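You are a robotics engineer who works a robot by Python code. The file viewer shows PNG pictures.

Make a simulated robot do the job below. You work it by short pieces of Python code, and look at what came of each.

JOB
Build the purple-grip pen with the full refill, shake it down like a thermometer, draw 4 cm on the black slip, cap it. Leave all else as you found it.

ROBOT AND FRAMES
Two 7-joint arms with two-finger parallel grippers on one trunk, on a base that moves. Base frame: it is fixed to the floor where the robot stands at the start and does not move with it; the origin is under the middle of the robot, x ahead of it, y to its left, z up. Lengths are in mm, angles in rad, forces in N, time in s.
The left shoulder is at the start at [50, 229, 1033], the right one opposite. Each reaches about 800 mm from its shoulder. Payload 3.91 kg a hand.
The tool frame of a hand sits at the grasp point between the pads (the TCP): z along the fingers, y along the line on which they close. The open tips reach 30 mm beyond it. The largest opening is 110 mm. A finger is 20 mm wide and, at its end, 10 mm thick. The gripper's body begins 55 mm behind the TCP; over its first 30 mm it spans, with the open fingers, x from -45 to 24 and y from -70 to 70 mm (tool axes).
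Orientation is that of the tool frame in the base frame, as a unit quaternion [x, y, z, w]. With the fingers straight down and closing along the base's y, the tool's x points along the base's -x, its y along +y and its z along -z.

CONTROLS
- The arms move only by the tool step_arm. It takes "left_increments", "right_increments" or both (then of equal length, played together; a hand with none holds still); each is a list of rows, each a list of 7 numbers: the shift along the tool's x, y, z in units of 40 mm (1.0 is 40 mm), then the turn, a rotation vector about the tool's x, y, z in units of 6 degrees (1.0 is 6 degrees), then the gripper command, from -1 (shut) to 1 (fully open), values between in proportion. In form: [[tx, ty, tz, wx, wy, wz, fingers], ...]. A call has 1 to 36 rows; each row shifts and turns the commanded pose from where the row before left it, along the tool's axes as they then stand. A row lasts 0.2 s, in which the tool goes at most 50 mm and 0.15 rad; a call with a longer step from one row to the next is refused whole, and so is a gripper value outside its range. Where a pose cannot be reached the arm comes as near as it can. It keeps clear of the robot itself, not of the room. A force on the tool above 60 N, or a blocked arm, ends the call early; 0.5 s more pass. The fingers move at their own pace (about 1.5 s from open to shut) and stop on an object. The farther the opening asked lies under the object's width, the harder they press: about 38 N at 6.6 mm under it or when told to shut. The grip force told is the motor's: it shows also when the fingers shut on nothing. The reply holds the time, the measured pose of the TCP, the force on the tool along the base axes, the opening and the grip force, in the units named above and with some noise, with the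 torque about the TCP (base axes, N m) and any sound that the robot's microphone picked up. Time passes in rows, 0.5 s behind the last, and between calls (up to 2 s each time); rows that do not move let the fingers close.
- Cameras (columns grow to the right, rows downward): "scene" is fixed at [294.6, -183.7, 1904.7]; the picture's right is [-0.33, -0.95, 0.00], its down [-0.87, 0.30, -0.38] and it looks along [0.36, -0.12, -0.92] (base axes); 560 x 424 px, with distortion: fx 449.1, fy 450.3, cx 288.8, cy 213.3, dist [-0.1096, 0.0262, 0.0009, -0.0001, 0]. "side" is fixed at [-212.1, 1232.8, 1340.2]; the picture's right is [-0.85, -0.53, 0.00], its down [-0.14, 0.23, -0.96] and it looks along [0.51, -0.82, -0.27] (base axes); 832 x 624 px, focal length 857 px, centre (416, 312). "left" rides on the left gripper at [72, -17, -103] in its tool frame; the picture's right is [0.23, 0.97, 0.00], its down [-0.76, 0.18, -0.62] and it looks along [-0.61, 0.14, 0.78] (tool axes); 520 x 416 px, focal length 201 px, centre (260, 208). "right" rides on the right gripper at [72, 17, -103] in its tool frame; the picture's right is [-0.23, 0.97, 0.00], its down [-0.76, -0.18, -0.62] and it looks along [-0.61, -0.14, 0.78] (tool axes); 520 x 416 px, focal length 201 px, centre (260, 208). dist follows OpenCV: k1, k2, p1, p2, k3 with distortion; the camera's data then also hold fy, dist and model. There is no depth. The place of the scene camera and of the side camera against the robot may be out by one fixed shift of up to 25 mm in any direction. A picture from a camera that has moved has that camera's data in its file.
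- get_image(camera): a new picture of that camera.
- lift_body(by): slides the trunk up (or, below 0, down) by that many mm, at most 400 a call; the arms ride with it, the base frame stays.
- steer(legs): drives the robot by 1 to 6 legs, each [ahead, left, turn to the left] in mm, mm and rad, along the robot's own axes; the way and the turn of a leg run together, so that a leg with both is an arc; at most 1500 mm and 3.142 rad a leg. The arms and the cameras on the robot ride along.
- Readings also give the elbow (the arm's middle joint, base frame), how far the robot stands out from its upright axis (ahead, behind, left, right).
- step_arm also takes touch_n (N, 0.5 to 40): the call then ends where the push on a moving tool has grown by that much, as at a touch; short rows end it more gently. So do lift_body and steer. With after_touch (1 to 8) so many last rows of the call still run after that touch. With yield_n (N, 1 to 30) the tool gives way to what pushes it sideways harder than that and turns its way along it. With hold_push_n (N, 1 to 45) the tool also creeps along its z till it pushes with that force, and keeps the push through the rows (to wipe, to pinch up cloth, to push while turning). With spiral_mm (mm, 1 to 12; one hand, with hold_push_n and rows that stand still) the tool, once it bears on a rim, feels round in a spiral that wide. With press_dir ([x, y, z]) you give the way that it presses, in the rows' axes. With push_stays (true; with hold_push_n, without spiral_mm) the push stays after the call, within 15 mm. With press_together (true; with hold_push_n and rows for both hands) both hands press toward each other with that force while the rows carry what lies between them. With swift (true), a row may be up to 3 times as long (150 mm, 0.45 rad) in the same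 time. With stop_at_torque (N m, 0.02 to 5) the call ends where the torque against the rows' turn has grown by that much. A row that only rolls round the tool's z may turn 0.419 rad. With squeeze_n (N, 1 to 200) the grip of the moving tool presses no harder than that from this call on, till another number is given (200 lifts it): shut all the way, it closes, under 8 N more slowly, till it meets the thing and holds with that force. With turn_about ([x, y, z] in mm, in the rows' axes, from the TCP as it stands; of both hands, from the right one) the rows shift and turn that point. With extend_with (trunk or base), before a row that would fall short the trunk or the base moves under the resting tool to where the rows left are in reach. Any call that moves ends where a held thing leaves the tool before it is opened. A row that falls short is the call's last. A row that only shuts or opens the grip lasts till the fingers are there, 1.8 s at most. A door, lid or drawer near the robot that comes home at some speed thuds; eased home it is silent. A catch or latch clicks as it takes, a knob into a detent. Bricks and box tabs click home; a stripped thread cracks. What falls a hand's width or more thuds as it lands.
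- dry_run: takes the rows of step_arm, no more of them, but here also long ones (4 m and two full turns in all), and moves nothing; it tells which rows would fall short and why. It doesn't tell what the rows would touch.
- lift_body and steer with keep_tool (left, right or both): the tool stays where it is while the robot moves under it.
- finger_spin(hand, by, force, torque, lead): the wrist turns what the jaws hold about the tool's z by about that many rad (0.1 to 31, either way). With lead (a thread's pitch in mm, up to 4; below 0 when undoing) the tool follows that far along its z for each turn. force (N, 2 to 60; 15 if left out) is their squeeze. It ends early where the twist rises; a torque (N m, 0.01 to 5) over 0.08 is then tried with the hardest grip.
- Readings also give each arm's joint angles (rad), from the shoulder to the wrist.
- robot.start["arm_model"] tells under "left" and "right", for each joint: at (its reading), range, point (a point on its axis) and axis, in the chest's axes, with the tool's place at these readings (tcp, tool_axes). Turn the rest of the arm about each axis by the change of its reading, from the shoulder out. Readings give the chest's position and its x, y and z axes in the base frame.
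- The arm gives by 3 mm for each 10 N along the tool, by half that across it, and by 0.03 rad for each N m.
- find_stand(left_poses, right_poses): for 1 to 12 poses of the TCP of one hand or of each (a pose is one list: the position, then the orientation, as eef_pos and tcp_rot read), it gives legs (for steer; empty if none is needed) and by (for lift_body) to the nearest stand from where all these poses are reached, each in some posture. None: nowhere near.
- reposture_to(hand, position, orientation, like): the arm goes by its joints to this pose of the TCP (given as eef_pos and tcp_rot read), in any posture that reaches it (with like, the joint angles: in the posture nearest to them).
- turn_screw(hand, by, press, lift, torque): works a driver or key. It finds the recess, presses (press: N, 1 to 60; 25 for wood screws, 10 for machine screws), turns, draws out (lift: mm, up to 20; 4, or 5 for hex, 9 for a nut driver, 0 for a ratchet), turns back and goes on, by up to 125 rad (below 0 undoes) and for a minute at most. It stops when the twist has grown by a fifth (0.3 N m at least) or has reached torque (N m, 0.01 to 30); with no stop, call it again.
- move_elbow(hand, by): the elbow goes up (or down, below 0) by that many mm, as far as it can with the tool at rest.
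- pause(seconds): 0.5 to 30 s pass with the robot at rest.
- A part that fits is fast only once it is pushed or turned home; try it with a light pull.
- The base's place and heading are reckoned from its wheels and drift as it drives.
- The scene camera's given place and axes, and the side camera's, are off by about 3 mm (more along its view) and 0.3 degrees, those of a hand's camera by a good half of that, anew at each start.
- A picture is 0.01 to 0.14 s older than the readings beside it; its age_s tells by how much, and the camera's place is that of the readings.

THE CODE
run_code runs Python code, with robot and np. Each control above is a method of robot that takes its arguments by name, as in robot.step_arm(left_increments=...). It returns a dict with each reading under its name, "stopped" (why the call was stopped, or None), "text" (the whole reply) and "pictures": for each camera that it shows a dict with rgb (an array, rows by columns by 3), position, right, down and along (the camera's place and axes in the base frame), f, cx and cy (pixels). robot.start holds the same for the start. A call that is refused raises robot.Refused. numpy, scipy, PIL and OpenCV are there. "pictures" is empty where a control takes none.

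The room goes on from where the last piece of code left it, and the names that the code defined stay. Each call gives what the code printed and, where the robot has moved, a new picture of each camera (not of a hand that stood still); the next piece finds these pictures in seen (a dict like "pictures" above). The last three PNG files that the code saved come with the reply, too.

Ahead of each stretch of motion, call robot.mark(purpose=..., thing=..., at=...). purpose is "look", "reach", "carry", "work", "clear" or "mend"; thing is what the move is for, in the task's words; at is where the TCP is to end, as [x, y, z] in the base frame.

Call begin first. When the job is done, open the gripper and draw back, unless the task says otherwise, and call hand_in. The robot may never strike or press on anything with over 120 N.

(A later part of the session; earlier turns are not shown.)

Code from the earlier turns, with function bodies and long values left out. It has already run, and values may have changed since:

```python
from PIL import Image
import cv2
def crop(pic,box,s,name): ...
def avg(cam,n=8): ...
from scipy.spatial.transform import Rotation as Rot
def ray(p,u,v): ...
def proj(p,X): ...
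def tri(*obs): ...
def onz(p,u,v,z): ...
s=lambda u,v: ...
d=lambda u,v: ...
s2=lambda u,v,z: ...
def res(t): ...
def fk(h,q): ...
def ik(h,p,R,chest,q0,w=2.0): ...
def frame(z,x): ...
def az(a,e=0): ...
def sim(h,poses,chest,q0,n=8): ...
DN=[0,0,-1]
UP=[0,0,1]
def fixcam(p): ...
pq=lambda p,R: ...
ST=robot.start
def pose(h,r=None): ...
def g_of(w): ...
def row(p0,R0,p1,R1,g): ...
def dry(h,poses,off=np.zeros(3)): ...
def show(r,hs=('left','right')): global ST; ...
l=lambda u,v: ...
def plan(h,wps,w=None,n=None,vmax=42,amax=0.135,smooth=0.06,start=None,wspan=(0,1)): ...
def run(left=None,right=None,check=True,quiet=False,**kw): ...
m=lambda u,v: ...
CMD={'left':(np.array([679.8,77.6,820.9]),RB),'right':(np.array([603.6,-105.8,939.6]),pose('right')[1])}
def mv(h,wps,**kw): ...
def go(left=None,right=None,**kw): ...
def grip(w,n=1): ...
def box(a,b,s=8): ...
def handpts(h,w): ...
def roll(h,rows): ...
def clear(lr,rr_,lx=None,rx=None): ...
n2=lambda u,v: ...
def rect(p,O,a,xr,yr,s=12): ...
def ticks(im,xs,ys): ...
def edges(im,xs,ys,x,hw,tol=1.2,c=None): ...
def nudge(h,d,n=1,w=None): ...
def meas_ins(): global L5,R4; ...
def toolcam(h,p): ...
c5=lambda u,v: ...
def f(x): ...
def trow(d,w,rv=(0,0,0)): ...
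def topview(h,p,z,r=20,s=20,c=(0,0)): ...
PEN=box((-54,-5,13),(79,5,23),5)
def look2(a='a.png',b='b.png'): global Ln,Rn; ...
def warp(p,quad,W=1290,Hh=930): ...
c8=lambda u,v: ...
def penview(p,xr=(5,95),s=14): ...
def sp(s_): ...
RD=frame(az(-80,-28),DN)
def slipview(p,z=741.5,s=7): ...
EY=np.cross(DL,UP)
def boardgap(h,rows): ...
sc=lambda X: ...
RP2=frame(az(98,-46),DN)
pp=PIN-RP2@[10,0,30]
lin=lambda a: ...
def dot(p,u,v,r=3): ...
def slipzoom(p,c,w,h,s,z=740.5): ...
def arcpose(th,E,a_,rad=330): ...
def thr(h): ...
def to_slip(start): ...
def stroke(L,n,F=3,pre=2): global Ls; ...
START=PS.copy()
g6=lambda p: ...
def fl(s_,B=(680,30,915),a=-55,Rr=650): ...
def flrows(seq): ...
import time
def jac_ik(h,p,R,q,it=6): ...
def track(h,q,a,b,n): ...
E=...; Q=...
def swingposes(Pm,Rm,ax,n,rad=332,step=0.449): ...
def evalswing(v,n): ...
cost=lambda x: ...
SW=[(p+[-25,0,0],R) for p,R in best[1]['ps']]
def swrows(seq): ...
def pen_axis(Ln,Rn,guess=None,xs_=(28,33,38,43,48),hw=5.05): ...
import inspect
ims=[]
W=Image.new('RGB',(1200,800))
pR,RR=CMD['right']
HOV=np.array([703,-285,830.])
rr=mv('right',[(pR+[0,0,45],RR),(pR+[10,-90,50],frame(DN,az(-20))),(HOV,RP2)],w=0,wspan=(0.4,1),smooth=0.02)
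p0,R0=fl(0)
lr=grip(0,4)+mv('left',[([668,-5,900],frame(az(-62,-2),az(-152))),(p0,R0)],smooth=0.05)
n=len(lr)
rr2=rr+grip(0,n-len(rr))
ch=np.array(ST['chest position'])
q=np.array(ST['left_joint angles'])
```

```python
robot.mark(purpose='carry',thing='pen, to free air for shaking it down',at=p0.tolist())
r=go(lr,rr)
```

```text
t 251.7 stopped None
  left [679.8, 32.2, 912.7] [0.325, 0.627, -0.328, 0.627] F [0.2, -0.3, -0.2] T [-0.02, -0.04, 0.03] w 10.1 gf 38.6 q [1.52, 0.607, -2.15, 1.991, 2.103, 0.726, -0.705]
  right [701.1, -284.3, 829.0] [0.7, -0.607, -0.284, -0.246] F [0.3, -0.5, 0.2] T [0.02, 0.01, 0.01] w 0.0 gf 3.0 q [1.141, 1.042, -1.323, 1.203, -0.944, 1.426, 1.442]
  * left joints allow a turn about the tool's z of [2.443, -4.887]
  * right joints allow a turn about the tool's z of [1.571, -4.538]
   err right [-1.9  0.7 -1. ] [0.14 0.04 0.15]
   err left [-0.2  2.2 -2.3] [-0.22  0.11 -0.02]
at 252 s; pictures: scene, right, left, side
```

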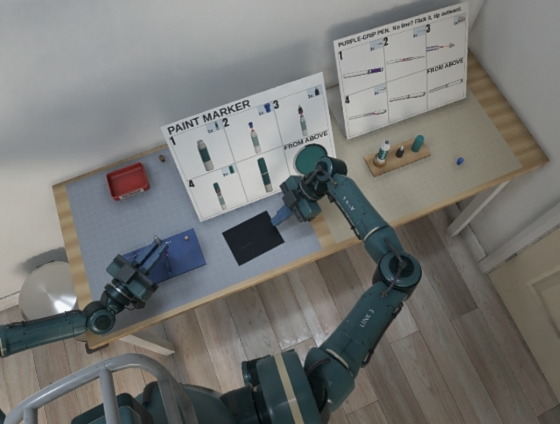

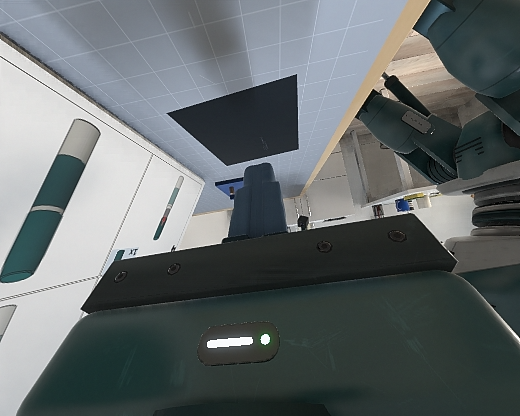

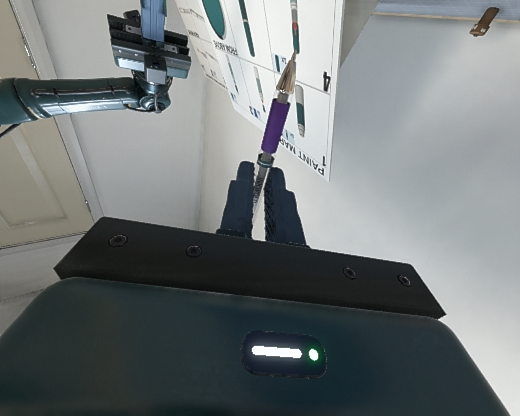

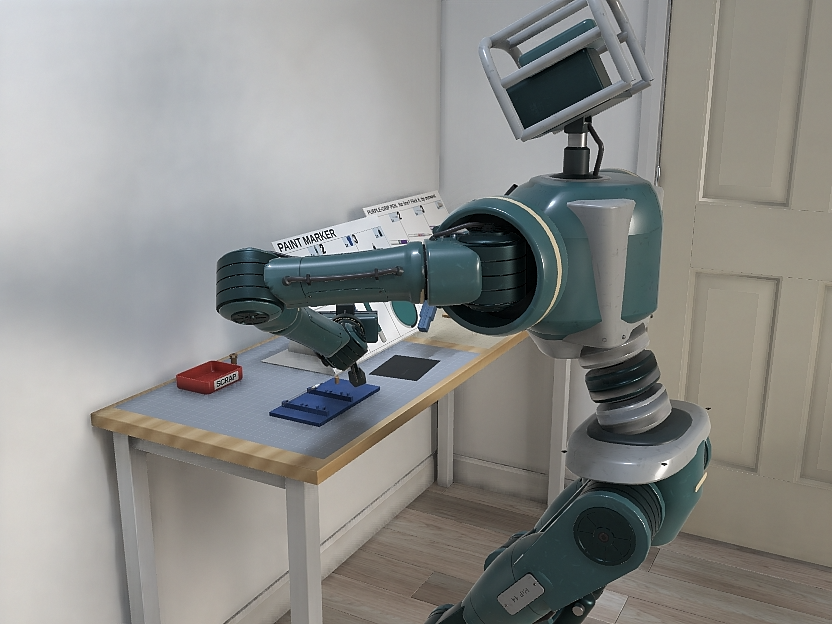

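```python
robot.mark(purpose='work',thing='pen, shaking it down like a thermometer',at=fl(0)[0].tolist())
cyc=[149,298,402,447,402,298,149,0]
seqA=[0,45,149,298,402,447,402,298,149,0]+cyc*3+[]   # ends at the bottom
seqA=[0]+cyc*4+cyc[:4]
seqB=[447]+cyc[4:]+cyc*4
print(robot.dry_run(left_increments=flrows([0]+cyc))['text'])
for sq in (seqA,seqB):
    t0=ST['time_s']; rows=flrows(sq)
    r=run(left=rows,check=False,swift=True); print('dur',ST['time_s']-t0,len(rows)*0.2+0.5, [l for l in r['text'].split('\n') if 'sound' in l or 'heard' in l], r['stopped'])
    if r['stopped']: break
print(r['text'])
```

```text
every row is in reach
Traceback (most recent call last):
  File "code96", line 9, in <module>
    r=run(left=rows,check=False,swift=True); print('dur',ST['time_s']-t0,len(rows)*0.2+0.5, [l for l in r['text'].split('\n') if 'sound' in l or 'heard' in l], r['stopped'])
  File "code12", line 38, in run
    r=robot.step_arm(**a,**kw)
Refused: row 36 steps farther than a row can; nothing moved
at 252 s; pictures: scene, side
```

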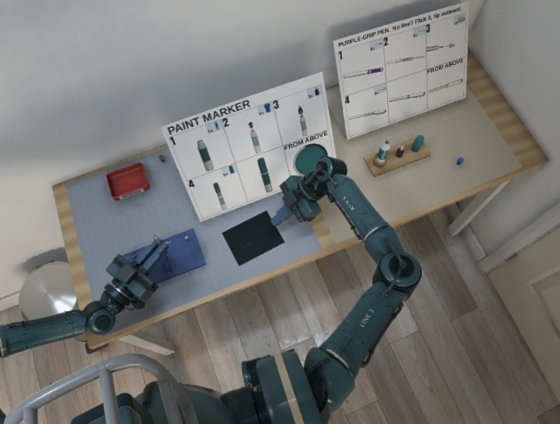

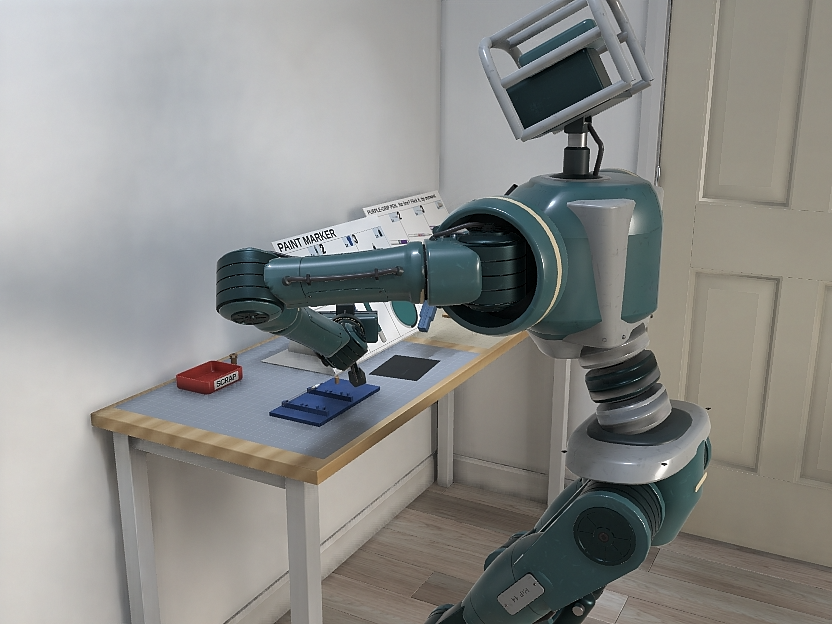

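```python
cyc=[149,298,395,435,395,298,149,0]
seqA=[0]+cyc*4+cyc[:4]
seqB=[435]+cyc[4:]+cyc*4
for sq in (seqA,seqB):
    t0=ST['time_s']; rows=flrows(sq)
    r=run(left=rows,check=False,swift=True); print('dur',ST['time_s']-t0,len(rows)*0.2+0.5, r['stopped'])
    if r['stopped']: break
print(r['text'])
```

```text
t 259.3 stopped None
  left [602.6, 148.2, 1323.4] [0.201, 0.386, -0.416, 0.798] F [-0.1, 0.5, 0.4] T [0.0, 0.01, 0.03] w 10.0 gf 37.3 q [2.126, 1.108, -1.721, 2.34, 2.347, 0.637, -0.461]
  right [701.1, -284.3, 829.2] [0.7, -0.607, -0.284, -0.246] F [0.3, -0.6, 0.3] T [-0.02, 0.0, -0.02] w 0.0 gf 3.1 q [1.159, 1.044, -1.351, 1.203, -0.93, 1.419, 1.436]
  * left joints allow a turn about the tool's z of [2.967, -4.189]
dur 7.600000000000023 7.7 None
t 267.1 stopped None
  left [677.3, 19.7, 913.3] [0.326, 0.626, -0.327, 0.628] F [0.5, 0.5, -0.6] T [0.0, 0.0, -0.07] w 10.0 gf 38.0 q [1.546, 0.553, -2.182, 1.99, 2.149, 0.775, -0.717]
  right [701.2, -284.4, 828.8] [0.7, -0.607, -0.284, -0.246] F [0.1, 0.2, 0.2] T [0.04, 0.01, -0.01] w 0.0 gf 3.1 q [1.155, 1.044, -1.349, 1.201, -0.932, 1.419, 1.436]
  * left joints allow a turn about the tool's z of [2.443, -4.887]
dur 7.800000000000011 7.7 None
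time_s: 267.1
left_eef_pos: [677.3, 19.7, 913.3]
left_tcp_rot: [0.326, 0.626, -0.327, 0.628]
left_contact_force: [0.5, 0.5, -0.6]
left_wrist_torque: [0.0, 0.0, -0.07]
left_gripper_width: 10.0
left_grip_force: 38.0
left_joint angles: [1.546, 0.553, -2.182, 1.99, 2.149, 0.775, -0.717]
left_elbow: [537.6, 426.9, 1074.6]
right_eef_pos: [701.2, -284.4, 828.8]
right_tcp_rot: [0.7, -0.607, -0.284, -0.246]
right_contact_force: [0.1, 0.2, 0.2]
right_wrist_torque: [0.04, 0.01, -0.01]
right_gripper_width: 0.0
right_grip_force: 3.1
right_joint angles: [1.155, 1.044, -1.349, 1.201, -0.932, 1.419, 1.436]
right_elbow: [427.5, -440.3, 1027.4]
left joints allow a turn about the tool's z of: [2.443, -4.887]
trunk travel left (down, up): [-314.0, 189.0]
robot x, y, heading: [211.7, 50.8, 0.002]
stands out: [552.0, 295.0, 448.0, 549.0]
chest position: [216.3, 46.8, 1093.8]
chest axes: [[1.0, 0.0019, -0.0002], [-0.0019, 1.0, 0.0], [0.0002, 0.0, 1.0]]
at 267 s; pictures: scene, left, side
```

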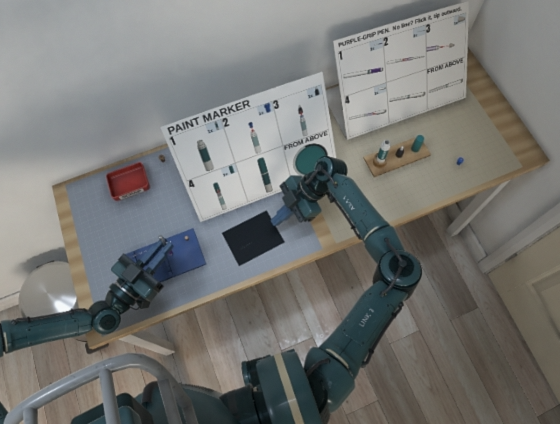

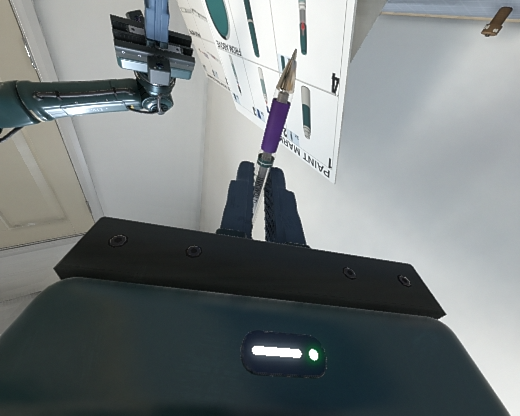

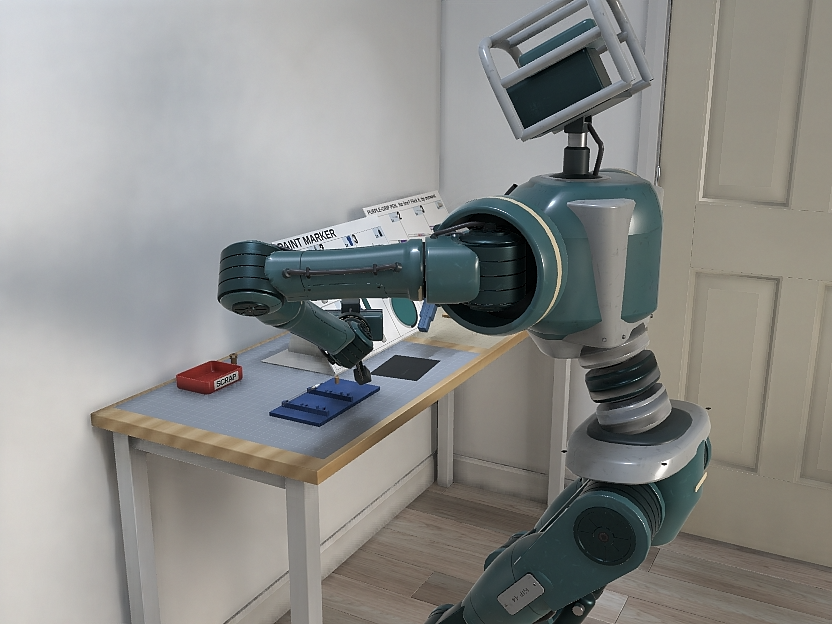

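```python
def pin():
    CMD['right']=pose('right')
    robot.mark(purpose='reach',thing='black slip, to hold it down',at=[703,-267,770])
    r=go(right=mv('right',[([703,-267,776],RP2)]),quiet=True)
    d=RP2.T@np.array([0,0,-1.])
    r=run(right=[trow(d*1.2,0)]*12,touch_n=2,quiet=True)
    if not r['stopped']: return False
    r=run(right=grip(0,4),hold_push_n=15,press_dir=d.tolist(),push_stays=True,quiet=True); return True
print(pp)
ok=pin(); print(ok)
ST2=START+[0,0,1.5]-12*EY
if ok: ok=to_slip(ST2); print(ok)
if ok: stroke(10,7)
```

```text
[ 701.52 -267.52  768.73]
t 268.3 stopped None
  right [703.4, -267.1, 775.8] [0.701, -0.606, -0.285, -0.246] F [-0.4, 0.0, -0.2] T [0.05, -0.02, 0.01] w 0.0 gf 2.8 q [1.072, 0.967, -1.363, 1.133, -0.941, 1.34, 1.37]
  * right joints allow a turn about the tool's z of [1.745, -4.363]
   err right [ 0.4 -0.1 -0.2] [0.22 0.06 0.33]
t 270.3 stopped stopped in row 8 (right hand): the force on the tool changed by as much as was asked; the commanded pose now lies on the row's line, as far along as the tool got
  right [702.2, -266.7, 769.3] [0.7, -0.607, -0.284, -0.246] F [0.3, 0.0, 0.4] T [0.0, 0.01, 0.03] w 0.0 gf 3.1 q [1.061, 0.962, -1.365, 1.127, -0.941, 1.33, 1.361]
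  * right joints allow a turn about the tool's z of [1.745, -4.363]
  * stopped in row 8 (right hand) the force on the tool changed by as much as was asked; the commanded pose now lies on the row's line, as far along as the tool got
t 271.3 stopped None
  right [702.5, -266.9, 769.0] [0.697, -0.608, -0.287, -0.249] F [-2.9, -0.5, 16.2] T [0.21, 0.11, 0.02] w 0.0 gf 3.0 q [1.056, 0.956, -1.36, 1.114, -0.934, 1.333, 1.354]
  * left_mean force [0.16, -0.21, 0.12]
  * right_mean force [-2.59, -0.07, 12.15]
  * right_still pressing with 15
  * right joints allow a turn about the tool's z of [1.745, -4.363]
True
gap [240. 217. 188. 157. 120.  86.  65.  58.]
zmin [[808. 808. 808. 804. 796. 784. 759. 750.]
 [747. 747. 747. 747. 747. 747. 747. 747.]]
t 273.9 stopped None
  left [697.0, -169.7, 830.3] [0.551, 0.657, -0.331, 0.395] F [-0.3, 0.5, 0.5] T [0.07, 0.0, -0.02] w 10.0 gf 38.0 q [1.36, 0.002, -1.869, 1.232, 2.084, -0.176, -0.668]
  * right_still pressing with 15
  * left joints allow a turn about the tool's z of [2.443, -4.189]
   err left [0.82 3.53 0.  ] [-0.01 -0.02  0.04]
t 277.3 stopped stopped in row 14 (left hand): the force on the tool changed by as much as was asked; the commanded pose now lies on the row's line, as far along as the tool got
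  left [697.0, -177.4, 815.7] [0.551, 0.657, -0.331, 0.395] F [0.9, 0.5, 1.1] T [-0.02, 0.04, -0.02] w 10.0 gf 37.8 q [1.302, -0.021, -1.838, 1.178, 2.068, -0.195, -0.71]
  * right_still pressing with 15
  * left joints allow a turn about the tool's z of [2.443, -4.363]
  * stopped in row 14 (left hand) the force on the tool changed by as much as was asked; the commanded pose now lies on the row's line, as far along as the tool got
True
t 279.6 stopped None
  left [698.5, -186.0, 814.4] [0.55, 0.658, -0.33, 0.395] F [-0.6, 1.4, 4.6] T [0.14, 0.03, 0.0] w 10.0 gf 38.0 q [1.286, -0.056, -1.817, 1.126, 2.065, -0.218, -0.721]
  right [702.6, -266.9, 769.1] [0.696, -0.61, -0.284, -0.25] F [-3.0, 0.1, 13.8] T [0.22, 0.16, 0.06] w 0.0 gf 2.7 q [1.056, 0.956, -1.361, 1.114, -0.934, 1.332, 1.356]
  * right_still pressing with 15
  * left joints allow a turn about the tool's z of [2.443, -4.189]
[ 1.5 -8.6 -1.3]
at 280 s; pictures: scene, right, left, side, b.png
```

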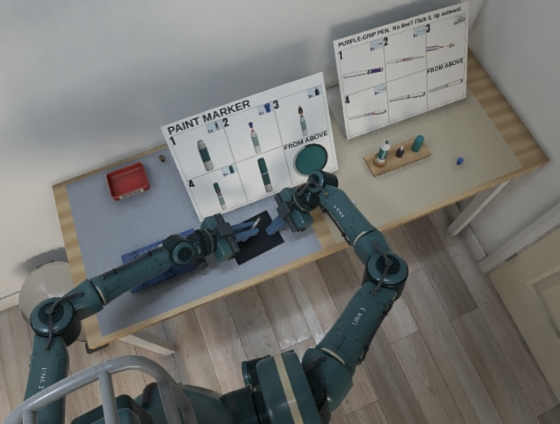

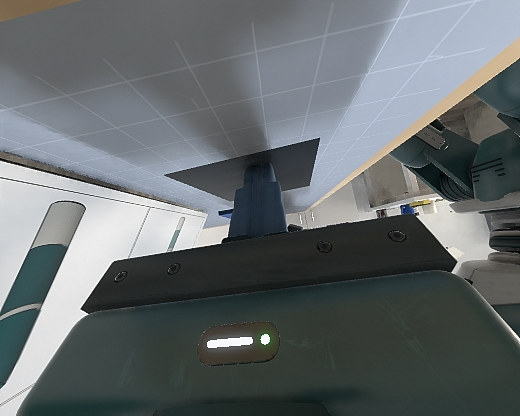

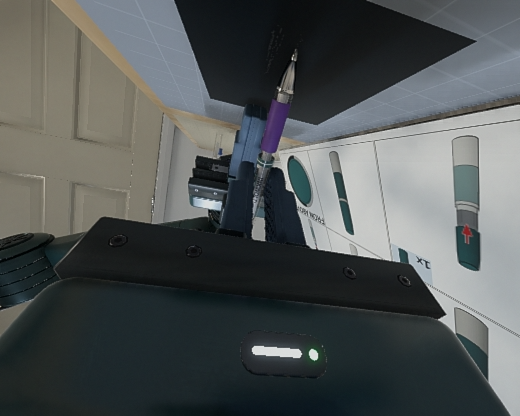

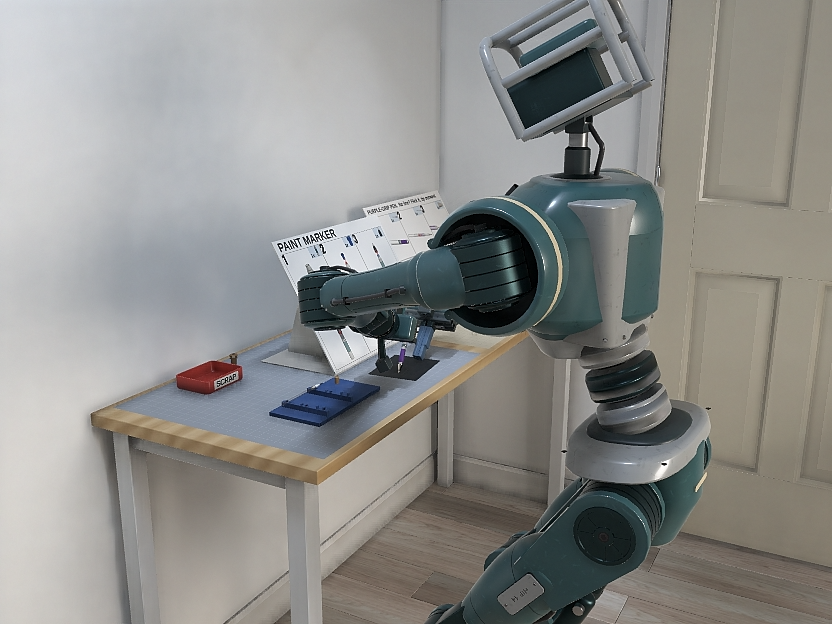

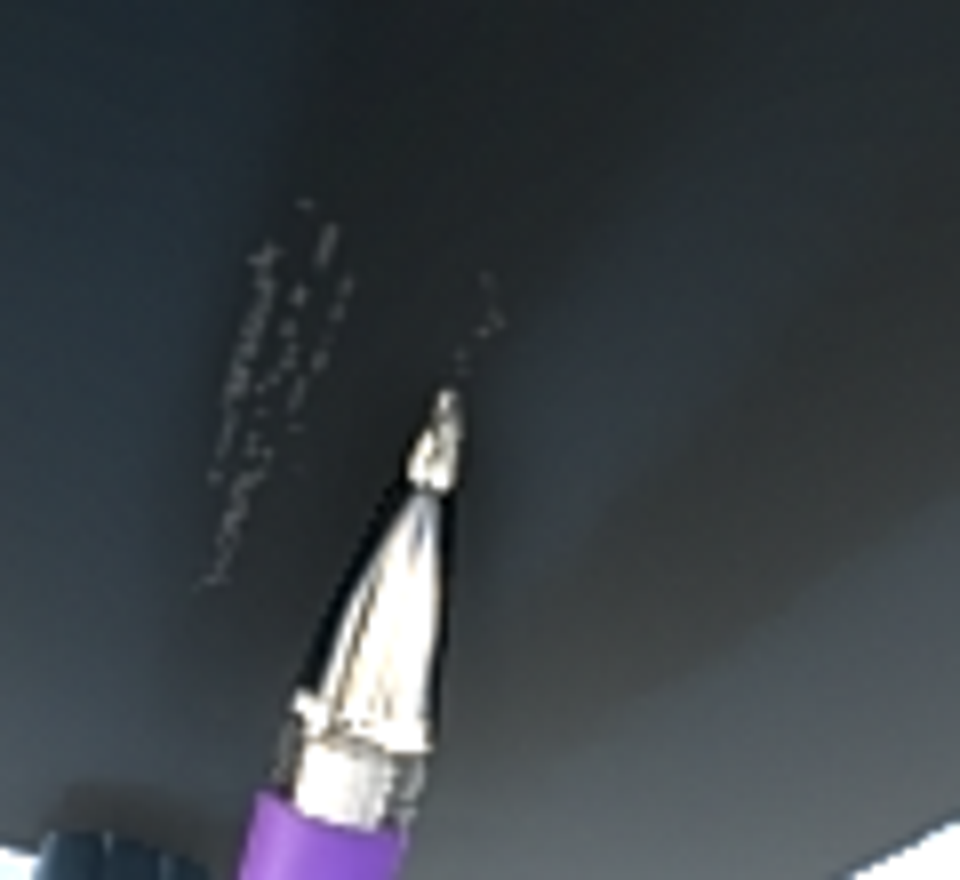

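```python
CMD['left']=pose('left'); pL=CMD['left'][0]
TOP=358
robot.mark(purpose='carry',thing='pen, to free air for shaking it down',at=fl(TOP)[0].tolist())
lr=mv('left',[(pL+[0,8,45],RD),(pL+[-15,120,190],frame(az(-68,-2),DN)),fl(TOP)],smooth=0.04)
print(len(lr)); clear(lr,[],PEN,None); boardgap('left',lr)
r=go(lr)
up=list(np.linspace(0,TOP,9)[1:]); down=[298,149,0,0]
robot.mark(purpose='work',thing='pen, shaking it down like a thermometer',at=fl(0)[0].tolist())
if r is not None and not r['stopped']:
  for sq in ([TOP]+(down+up)*3,[TOP]+(down+up)*3,[TOP]+(down+up)*1+down):
    t0=ST['time_s']; rows=flrows(sq)
    r=run(left=rows,swift=True); print('dur',ST['time_s']-t0,len(rows)*0.2+0.5, r['stopped'])
    if r['stopped']: break
```

```text
15
gap [ 45.  65.  94. 128. 163. 188. 217. 251. 286. 324. 362. 402. 443. 468. 475.]
zmin [[ 744.  773.  807.  839.  868.  890.  915.  938.  961.  985. 1011. 1037. 1064. 1085. 1091.]
 [ 747.  747.  747.  747.  747.  747.  747.  747.  747.  747.  747.  747.  747.  747.  747.]]
board [71, 85, 104, 121, 139, 156, 175, 196, 218, 239, 260, 281, 301, 317, 321]
t 283.0 stopped None
  left [624.4, 108.1, 1255.9] [0.225, 0.431, -0.406, 0.774] F [-1.0, -0.2, -0.5] T [0.02, -0.03, 0.03] w 10.0 gf 37.6 q [1.967, 0.991, -1.758, 2.328, 2.302, 0.679, -0.564]
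  right [702.7, -266.9, 769.1] [0.697, -0.609, -0.284, -0.25] F [-1.9, -0.5, 15.5] T [0.2, 0.07, 0.02] w 0.0 gf 2.6 q [1.049, 0.958, -1.347, 1.119, -0.942, 1.332, 1.36]
  * right_still pressing with 15
  * left joints allow a turn about the tool's z of [2.793, -4.363]
   err left [-0.47 -0.64  0.73] [-0.28 -0.08 -0.3 ]
t 290.7 stopped None
  left [625.5, 108.8, 1256.0] [0.225, 0.435, -0.402, 0.773] F [-0.4, -0.5, 0.0] T [0.0, 0.0, 0.0] w 10.0 gf 38.1 q [1.988, 0.993, -1.773, 2.332, 2.323, 0.675, -0.574]
  right [703.1, -267.2, 770.4] [0.697, -0.609, -0.284, -0.25] F [-0.7, 0.0, 16.0] T [0.21, 0.08, 0.05] w 0.0 gf 2.5 q [1.047, 0.956, -1.347, 1.115, -0.941, 1.332, 1.358]
  * right_still pressing with 15
  * left joints allow a turn about the tool's z of [2.793, -4.363]
dur 7.699999999999989 7.7 None
t 299.0 stopped None
  left [627.5, 107.4, 1249.8] [0.225, 0.434, -0.404, 0.773] F [-0.4, -0.2, -0.1] T [-0.02, 0.0, -0.02] w 10.0 gf 38.3 q [1.97, 0.983, -1.78, 2.327, 2.293, 0.693, -0.565]
  right [703.1, -267.2, 770.4] [0.696, -0.609, -0.285, -0.251] F [-1.6, -0.9, 16.3] T [0.19, 0.07, 0.05] w 0.0 gf 3.2 q [1.054, 0.956, -1.358, 1.114, -0.934, 1.33, 1.354]
  * right_still pressing with 15
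  * left joints allow a turn about the tool's z of [2.793, -4.363]
dur 8.300000000000011 7.7 None
t 303.0 stopped None
  left [685.1, 26.5, 911.1] [0.328, 0.628, -0.328, 0.625] F [0.9, -0.5, 0.3] T [0.03, -0.01, 0.0] w 10.0 gf 38.1 q [1.518, 0.592, -2.143, 1.962, 2.098, 0.707, -0.686]
  right [703.1, -267.2, 770.5] [0.697, -0.608, -0.285, -0.249] F [-2.2, 0.8, 13.3] T [0.2, 0.09, 0.02] w 0.0 gf 2.7 q [1.054, 0.958, -1.36, 1.115, -0.935, 1.328, 1.356]
  * right_still pressing with 15
  * left joints allow a turn about the tool's z of [2.443, -4.887]
dur 4.0 3.7 None
at 303 s; pictures: scene, left, side
```

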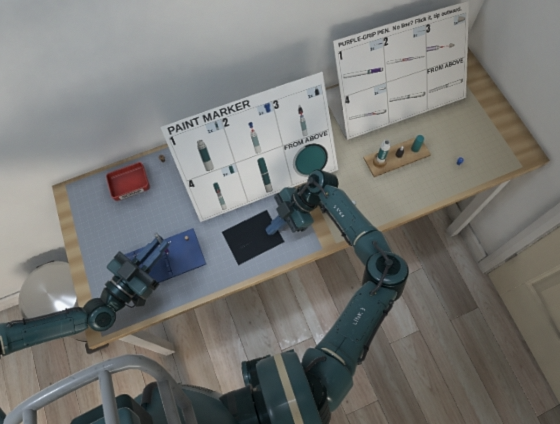

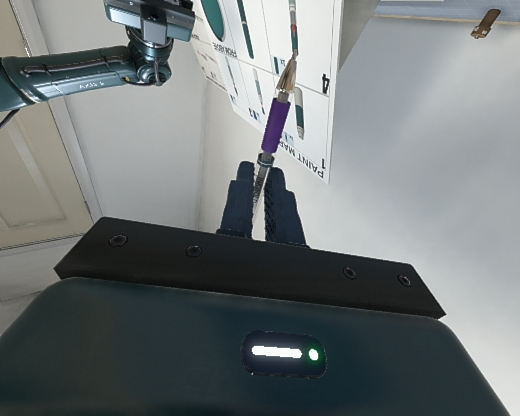

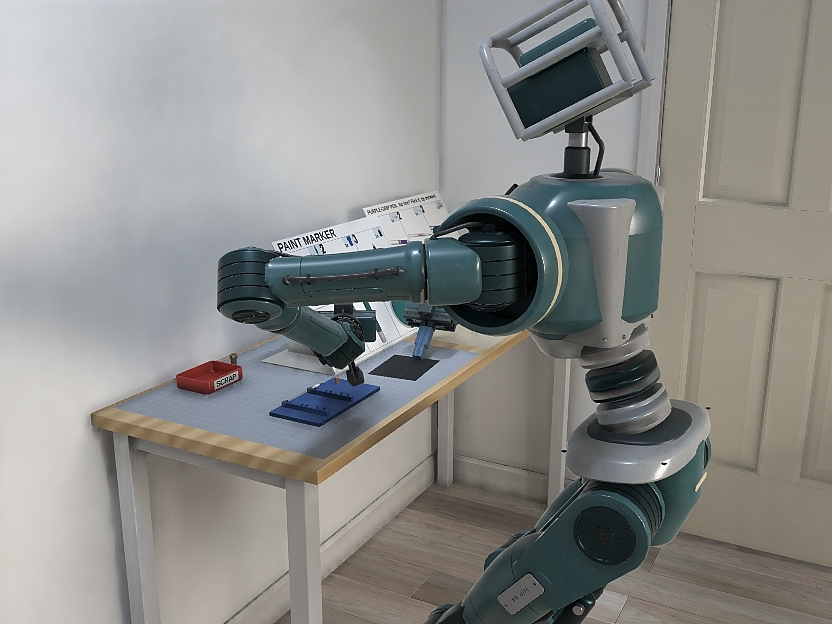

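```python
ST2=START+[0,0,0.5]-12*EY
ok=to_slip(ST2); print(ok)
if ok: stroke(8,6)
```

```text
gap [245. 221. 190. 158. 120.  86.  64.  57.]
zmin [[806. 806. 807. 802. 794. 783. 758. 749.]
 [747. 747. 747. 747. 747. 747. 747. 747.]]
t 305.0 stopped None
  left [689.6, -171.9, 832.3] [0.552, 0.655, -0.33, 0.397] F [0.3, 0.3, 0.5] T [0.05, 0.01, 0.02] w 10.0 gf 38.0 q [1.401, -0.007, -1.925, 1.258, 2.149, -0.131, -0.679]
  * right_still pressing with 15
  * left joints allow a turn about the tool's z of [2.618, -4.189]
   err left [-6.58  1.33  3.  ] [-0.09 -0.36 -0.04]
t 308.5 stopped stopped in row 14 (left hand): the force on the tool changed by as much as was asked; the commanded pose now lies on the row's line, as far along as the tool got
  left [699.0, -173.5, 815.3] [0.552, 0.655, -0.33, 0.397] F [-0.3, 0.3, 0.8] T [-0.02, -0.02, -0.01] w 10.0 gf 38.1 q [1.304, -0.016, -1.841, 1.173, 2.121, -0.199, -0.768]
  * right_still pressing with 15
  * left joints allow a turn about the tool's z of [2.443, -4.363]
  * stopped in row 14 (left hand) the force on the tool changed by as much as was asked; the commanded pose now lies on the row's line, as far along as the tool got
True
t 310.5 stopped None
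  left [701.8, -181.7, 815.0] [0.554, 0.655, -0.329, 0.395] F [-0.2, 0.4, 2.4] T [0.12, 0.05, 0.0] w 10.0 gf 38.1 q [1.295, -0.044, -1.831, 1.136, 2.117, -0.209, -0.77]
  right [703.1, -267.2, 770.5] [0.697, -0.609, -0.284, -0.25] F [-0.9, -0.3, 14.6] T [0.17, 0.07, 0.01] w 0.0 gf 2.8 q [1.054, 0.958, -1.36, 1.115, -0.935, 1.328, 1.356]
  * right_still pressing with 15
  * left joints allow a turn about the tool's z of [2.443, -4.363]
[ 2.8 -8.2 -0.3]
at 310 s; pictures: scene, left, side, b.png
```

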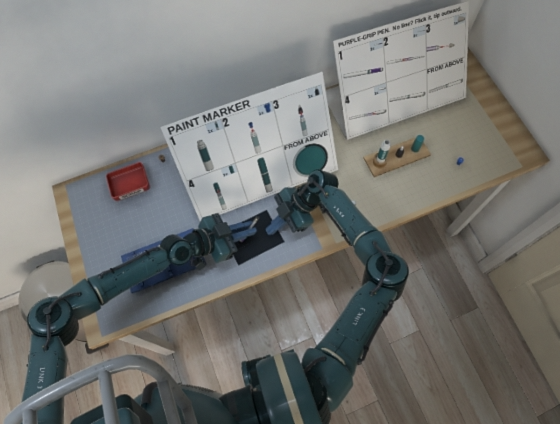

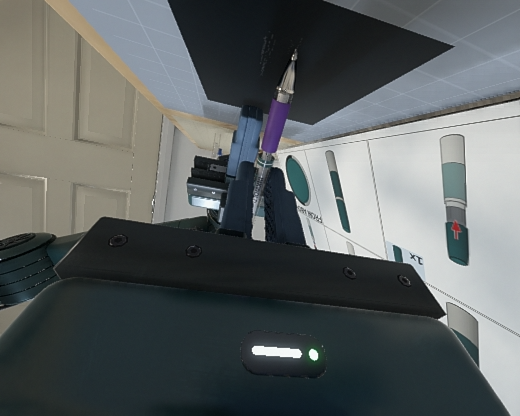

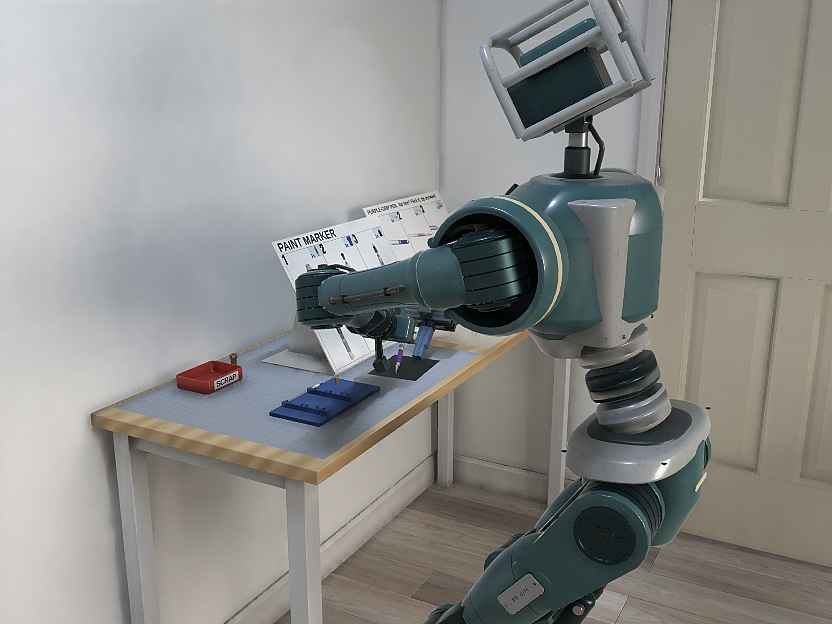

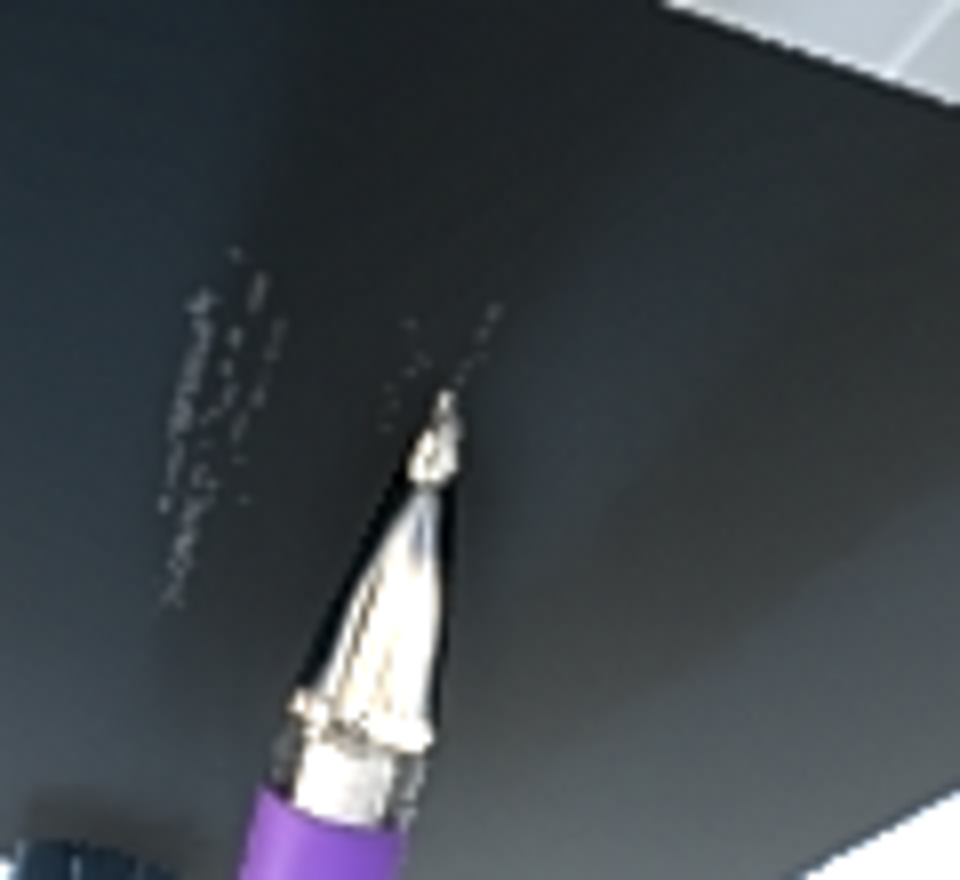

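```python
stroke(34,22,F=3,pre=0)
```

```text
t 315.2 stopped None
  left [706.8, -214.9, 814.7] [0.553, 0.656, -0.329, 0.395] F [-0.3, 0.5, 3.4] T [0.12, 0.01, 0.0] w 10.0 gf 37.7 q [1.243, -0.162, -1.758, 0.96, 2.105, -0.283, -0.82]
  right [703.1, -267.2, 770.4] [0.697, -0.609, -0.284, -0.25] F [-2.0, -0.2, 15.5] T [0.24, 0.06, 0.02] w 0.0 gf 3.0 q [1.052, 0.956, -1.36, 1.114, -0.934, 1.328, 1.353]
  * right_still pressing with 15
  * left joints allow a turn about the tool's z of [2.269, -4.189]
[  5.  -33.2  -0.3]
at 315 s; pictures: scene, left, side, b.png
```

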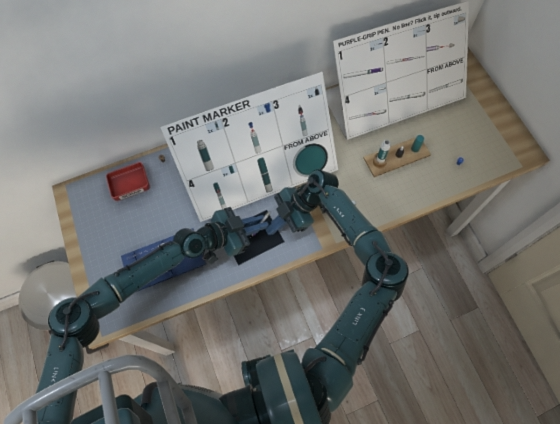

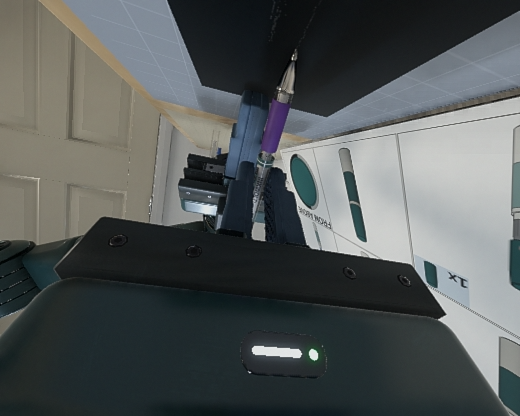

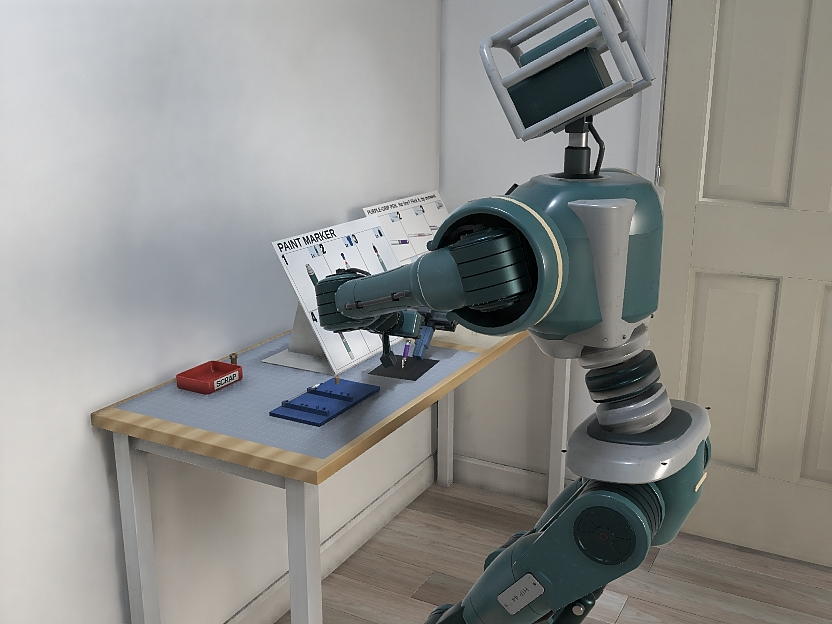

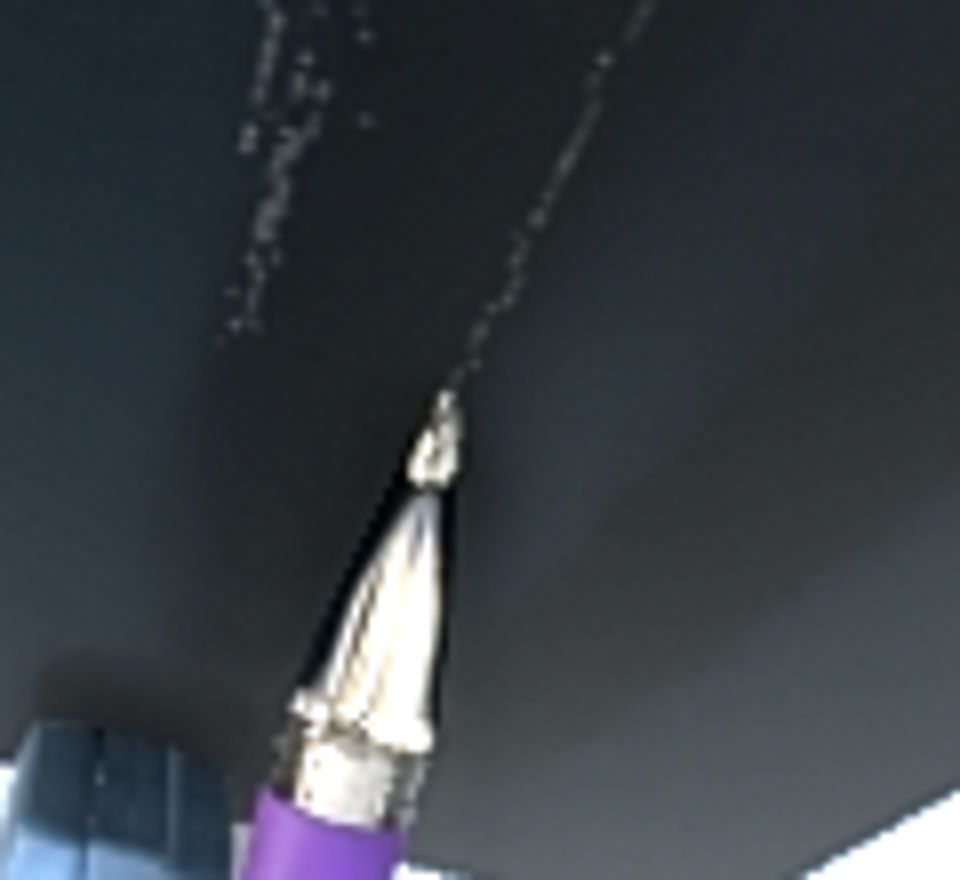

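```python
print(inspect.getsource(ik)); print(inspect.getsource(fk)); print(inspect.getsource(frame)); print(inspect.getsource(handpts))
ch=np.array(ST['chest position']); qL=np.array(ST['left_joint angles'])
DA=0.448; RA=149.3/(2*np.sin(DA/2))
def arc(c,a0,roll_,N=6):
    out=[]
    for i in range(N+1):
        a=a0+np.degrees(DA)*(i-N/2); x=az(a); t=az(a-90)
        z=DN*np.cos(roll_)+t*np.sin(roll_)
        out.append((np.array(c,float)+RA*x,frame(z,x)))
    return out
def track(poses,q,n=2):
    p0,R0_,_=fk('left',q); p0=p0+ch; Q=[];E=[]
    for j,(p,R) in enumerate(poses):
        m=8 if j==0 else n
        rv=Rot.from_matrix(R@R0_.T).as_rotvec()
        for k in range(1,m+1): q,e=ik('left',p0+(p-p0)*k/m,Rot.from_rotvec(rv*k/m).as_matrix()@R0_,ch,q)
        Q.append(q.copy());E.append(e); p0,R0_=p,R
    return np.array(Q),np.array(E)
import time; t=time.time(); Q,E=track(arc((430,330,950),0,0),qL); print(Q,E,np.abs(np.diff(Q,axis=0)).max(0),time.time()-t)
```

```text
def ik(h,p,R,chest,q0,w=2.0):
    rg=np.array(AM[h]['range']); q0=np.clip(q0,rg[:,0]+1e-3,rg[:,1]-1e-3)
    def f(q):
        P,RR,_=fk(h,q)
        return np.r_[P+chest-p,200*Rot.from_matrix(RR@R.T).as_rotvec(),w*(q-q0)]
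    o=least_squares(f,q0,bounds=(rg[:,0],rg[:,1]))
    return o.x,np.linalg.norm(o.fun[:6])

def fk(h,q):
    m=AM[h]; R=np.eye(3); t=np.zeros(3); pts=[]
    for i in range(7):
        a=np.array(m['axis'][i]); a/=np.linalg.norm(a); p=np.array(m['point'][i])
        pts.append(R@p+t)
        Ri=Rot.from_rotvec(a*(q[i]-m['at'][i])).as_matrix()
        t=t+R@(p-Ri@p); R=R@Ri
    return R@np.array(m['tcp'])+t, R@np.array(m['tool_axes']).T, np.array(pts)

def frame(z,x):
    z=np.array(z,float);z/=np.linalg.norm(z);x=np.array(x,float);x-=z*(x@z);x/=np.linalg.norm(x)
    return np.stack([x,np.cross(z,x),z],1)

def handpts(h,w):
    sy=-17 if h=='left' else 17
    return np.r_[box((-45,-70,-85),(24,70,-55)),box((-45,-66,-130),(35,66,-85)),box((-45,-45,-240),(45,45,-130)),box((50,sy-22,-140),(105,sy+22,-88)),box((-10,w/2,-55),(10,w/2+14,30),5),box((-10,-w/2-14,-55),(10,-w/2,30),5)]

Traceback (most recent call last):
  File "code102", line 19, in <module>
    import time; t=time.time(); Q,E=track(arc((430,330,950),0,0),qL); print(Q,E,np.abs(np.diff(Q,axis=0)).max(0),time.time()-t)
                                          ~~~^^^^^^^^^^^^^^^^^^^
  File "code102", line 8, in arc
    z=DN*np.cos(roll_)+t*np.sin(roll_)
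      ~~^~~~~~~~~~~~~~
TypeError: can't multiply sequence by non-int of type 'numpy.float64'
at 315 s; pictures: none, as the robot has not moved
```

```python
DN=np.array(DN,float); UP=np.array(UP,float)
t=time.time(); res=[]
for c in [(400,330,1000),(450,330,1000),(500,330,1000),(450,330,900),(480,250,1000),(480,420,1000)]:
    for ro in (-0.6,0,0.6):
        Q,E=track(arc(c,0,ro),qL)
        print(c,ro,'err',E.max().round(1),np.abs(np.diff(Q,axis=0)).max(0),Q[0],Q[-1])
print(time.time()-t)
```

```text
(400, 330, 1000) -0.6 err 75.6 [0.41 0.25 0.56 0.32 0.3  0.   0.18] [-0.07 -0.4  -1.3   2.37  1.99  2.01 -1.02] [ 1.17  0.31  0.96  1.47  1.47  2.01 -0.47]
(400, 330, 1000) 0 err 0.0 [0.06 0.38 0.12 0.24 0.1  0.16 0.21] [ 1.85  0.11 -1.46  2.02  1.88 -1.57 -2.56] [ 1.98  1.83 -1.56  1.64  1.49 -1.98 -2.01]
(400, 330, 1000) 0.6 err 0.0 [0.04 0.46 0.12 0.23 0.06 0.16 0.17] [ 1.46  0.18 -1.26  1.82  2.11 -1.68 -2.75] [ 1.4   2.18 -1.32  1.74  2.06 -1.19 -2.28]
(450, 330, 1000) -0.6 err 73.0 [0.39 0.25 0.47 0.41 0.25 0.   0.2 ] [ 0.13 -0.4  -1.09  2.29  2.21  2.01 -1.  ] [ 1.26  0.29  0.97  1.27  1.45  2.01 -0.29]
(450, 330, 1000) 0 err 0.0 [0.07 0.4  0.08 0.3  0.1  0.14 0.28] [ 1.83  0.14 -1.49  1.89  1.85 -1.6  -2.72] [ 1.98  1.68 -1.62  1.51  1.5  -1.92 -1.98]
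(450, 330, 1000) 0.6 err 0.0 [0.06 0.48 0.1  0.3  0.06 0.18 0.24] [ 1.47  0.17 -1.26  1.63  2.1  -1.76 -2.89] [ 1.41  2.03 -1.3   1.67  1.99 -1.19 -2.19]
(500, 330, 1000) -0.6 err 132.3 [0.82 0.29 0.22 1.41 0.47 0.77 0.  ] [ 2.97 -0.4  -2.35  1.94  2.65 -0.61  3.  ] [ 1.75  0.78 -2.57  0.03  1.84 -2.01  3.  ]
(500, 330, 1000) 0 err 0.0 [0.1  0.43 0.07 0.38 0.1  0.12 0.36] [ 1.81  0.15 -1.51  1.74  1.82 -1.62 -2.88] [ 1.97  1.53 -1.68  1.35  1.52 -1.86 -1.98]
(500, 330, 1000) 0.6 err 10.2 [0.29 0.62 0.38 0.4  0.33 0.44 0.32] [ 1.41  0.1  -1.15  1.42  1.98 -1.93 -3.  ] [ 1.04  1.93 -1.06  1.57  2.08 -1.07 -2.19]
(450, 330, 900) -0.6 err 18.1 [0.37 0.22 0.43 0.36 0.23 0.01 0.23] [ 0.02 -0.4  -1.03  2.14  2.25  2.01 -0.91] [ 0.99  0.28  0.98  1.29  1.74  2.01 -0.14]
(450, 330, 900) 0 err 0.0 [0.05 0.42 0.06 0.31 0.1  0.09 0.27] [ 1.71  0.13 -1.7   1.94  1.66 -1.41 -2.69] [ 1.8   1.74 -1.77  1.56  1.53 -1.59 -1.97]
(450, 330, 900) 0.6 err 0.1 [0.2  0.47 0.38 0.3  0.26 0.38 0.16] [ 1.3   0.19 -1.38  1.65  1.91 -1.66 -3.  ] [ 0.91  2.04 -1.37  1.68  2.34 -0.71 -2.49]
(480, 250, 1000) -0.6 err 82.6 [0.33 0.18 0.61 0.47 0.52 0.   0.21] [ 0.48 -0.4  -1.06  1.99  2.64  2.01 -0.63] [ 1.3   0.03  1.01  1.43  1.3   2.01 -0.25]
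(480, 250, 1000) 0 err 0.0 [0.09 0.45 0.08 0.33 0.08 0.16 0.34] [ 1.84 -0.11 -1.52  1.53  1.84 -1.6  -2.84] [ 2.02  1.62 -1.7   1.72  1.6  -1.89 -1.69]
(480, 250, 1000) 0.6 err 0.0 [0.07 0.53 0.09 0.37 0.07 0.18 0.29] [ 1.5  -0.11 -1.27  1.25  2.03 -1.8  -3.  ] [ 1.38  2.01 -1.25  1.93  1.88 -1.1  -1.89]
(480, 420, 1000) -0.6 err 58.2 [0.45 0.32 0.5  0.52 0.12 0.11 0.34] [ 0.14 -0.4  -0.84  2.43  2.2   2.01 -1.28] [1.7  0.84 0.4  0.03 2.08 1.96 0.35]
(480, 420, 1000) 0 err 0.0 [0.11 0.42 0.07 0.42 0.12 0.09 0.37] [ 1.78  0.44 -1.47  2.03  1.83 -1.66 -2.88] [ 1.95  1.46 -1.65  0.94  1.42 -1.84 -2.33]
(480, 420, 1000) 0.6 err 21.1 [0.16 0.57 0.32 0.46 0.41 0.38 0.31] [ 1.41  0.4  -1.17  1.71  2.1  -1.91 -3.  ] [ 1.18  1.8  -1.11  1.16  2.07 -1.29 -2.46]
5.862293481826782
at 315 s; pictures: none, as the robot has not moved
```

```python
import linecache
CMD['left']=pose('left'); pL=CMD['left'][0]; CMD['right']=pose('right'); pR=CMD['right'][0]
robot.mark(purpose='mend',thing='pen, shaken again because it still writes dry',at=fl(209)[0].tolist())
lr=mv('left',[(pL+[0,8,45],RD),(pL+[-15,140,170],frame(az(-68,-4),DN)),fl(209)],smooth=0.04)
rr=mv('right',[(pR+[0,-8,50],RP2)],n=5)
clear(lr,rr,PEN,None); boardgap('left',lr)
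r=go(lr,rr)
robot.mark(purpose='work',thing='pen, shaking it down like a thermometer',at=fl(60)[0].tolist())
if r is not None and not r['stopped']:
    t0=ST['time_s']; rows=flrows([209]+[60,209]*12+[60])
    r=run(left=rows,swift=True,check=False); print('dur',ST['time_s']-t0,len(rows)*0.2+0.5, r['stopped'])
    Lc=avg('left',4); Image.fromarray(np.vstack([penview(Ls),penview(Lc)])).save('a.png')
```

```text
gap [ 20.  35.  60.  91. 122. 152. 184. 214. 242. 272. 304. 329. 338.]
zmin [[744. 771. 799. 825. 851. 869. 887. 906. 922. 939. 957. 972. 977.]
 [746. 759. 775. 788. 792. 792. 792. 792. 792. 792. 792. 792. 792.]]
board [65, 78, 94, 108, 122, 136, 151, 168, 185, 202, 219, 232, 236]
t 318.8 stopped None
  left [660.9, 57.9, 1120.5] [0.269, 0.521, -0.374, 0.719] F [0.0, -0.2, 0.7] T [0.02, -0.04, -0.01] w 10.0 gf 37.8 q [1.777, 0.82, -1.927, 2.241, 2.22, 0.71, -0.677]
  right [700.4, -273.2, 813.3] [0.701, -0.609, -0.283, -0.24] F [0.2, -1.1, -0.4] T [0.01, -0.03, 0.04] w 0.0 gf 1.9 q [1.126, 1.019, -1.347, 1.204, -0.951, 1.388, 1.442]
  * left joints allow a turn about the tool's z of [2.618, -4.712]
  * right joints allow a turn about the tool's z of [1.571, -4.538]
   err left [0.01 0.61 0.08] [0.06 0.25 0.16]
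   err right [-2.7  2.  -7.1] [-0.5   0.4   0.22]
t 324.4 stopped None
  left [676.3, 34.2, 975.2] [0.309, 0.599, -0.34, 0.656] F [0.4, -0.3, -0.2] T [0.01, 0.0, -0.02] w 10.0 gf 38.0 q [1.585, 0.667, -2.082, 2.08, 2.14, 0.728, -0.724]
  right [699.9, -273.0, 813.5] [0.702, -0.608, -0.282, -0.24] F [0.5, 0.3, 0.2] T [0.01, 0.0, 0.0] w 0.0 gf 2.8 q [1.126, 1.023, -1.349, 1.208, -0.953, 1.382, 1.44]
  * left joints allow a turn about the tool's z of [2.618, -4.887]
dur 5.599999999999966 5.5 None
at 324 s; pictures: scene, right, left, side, a.png
```

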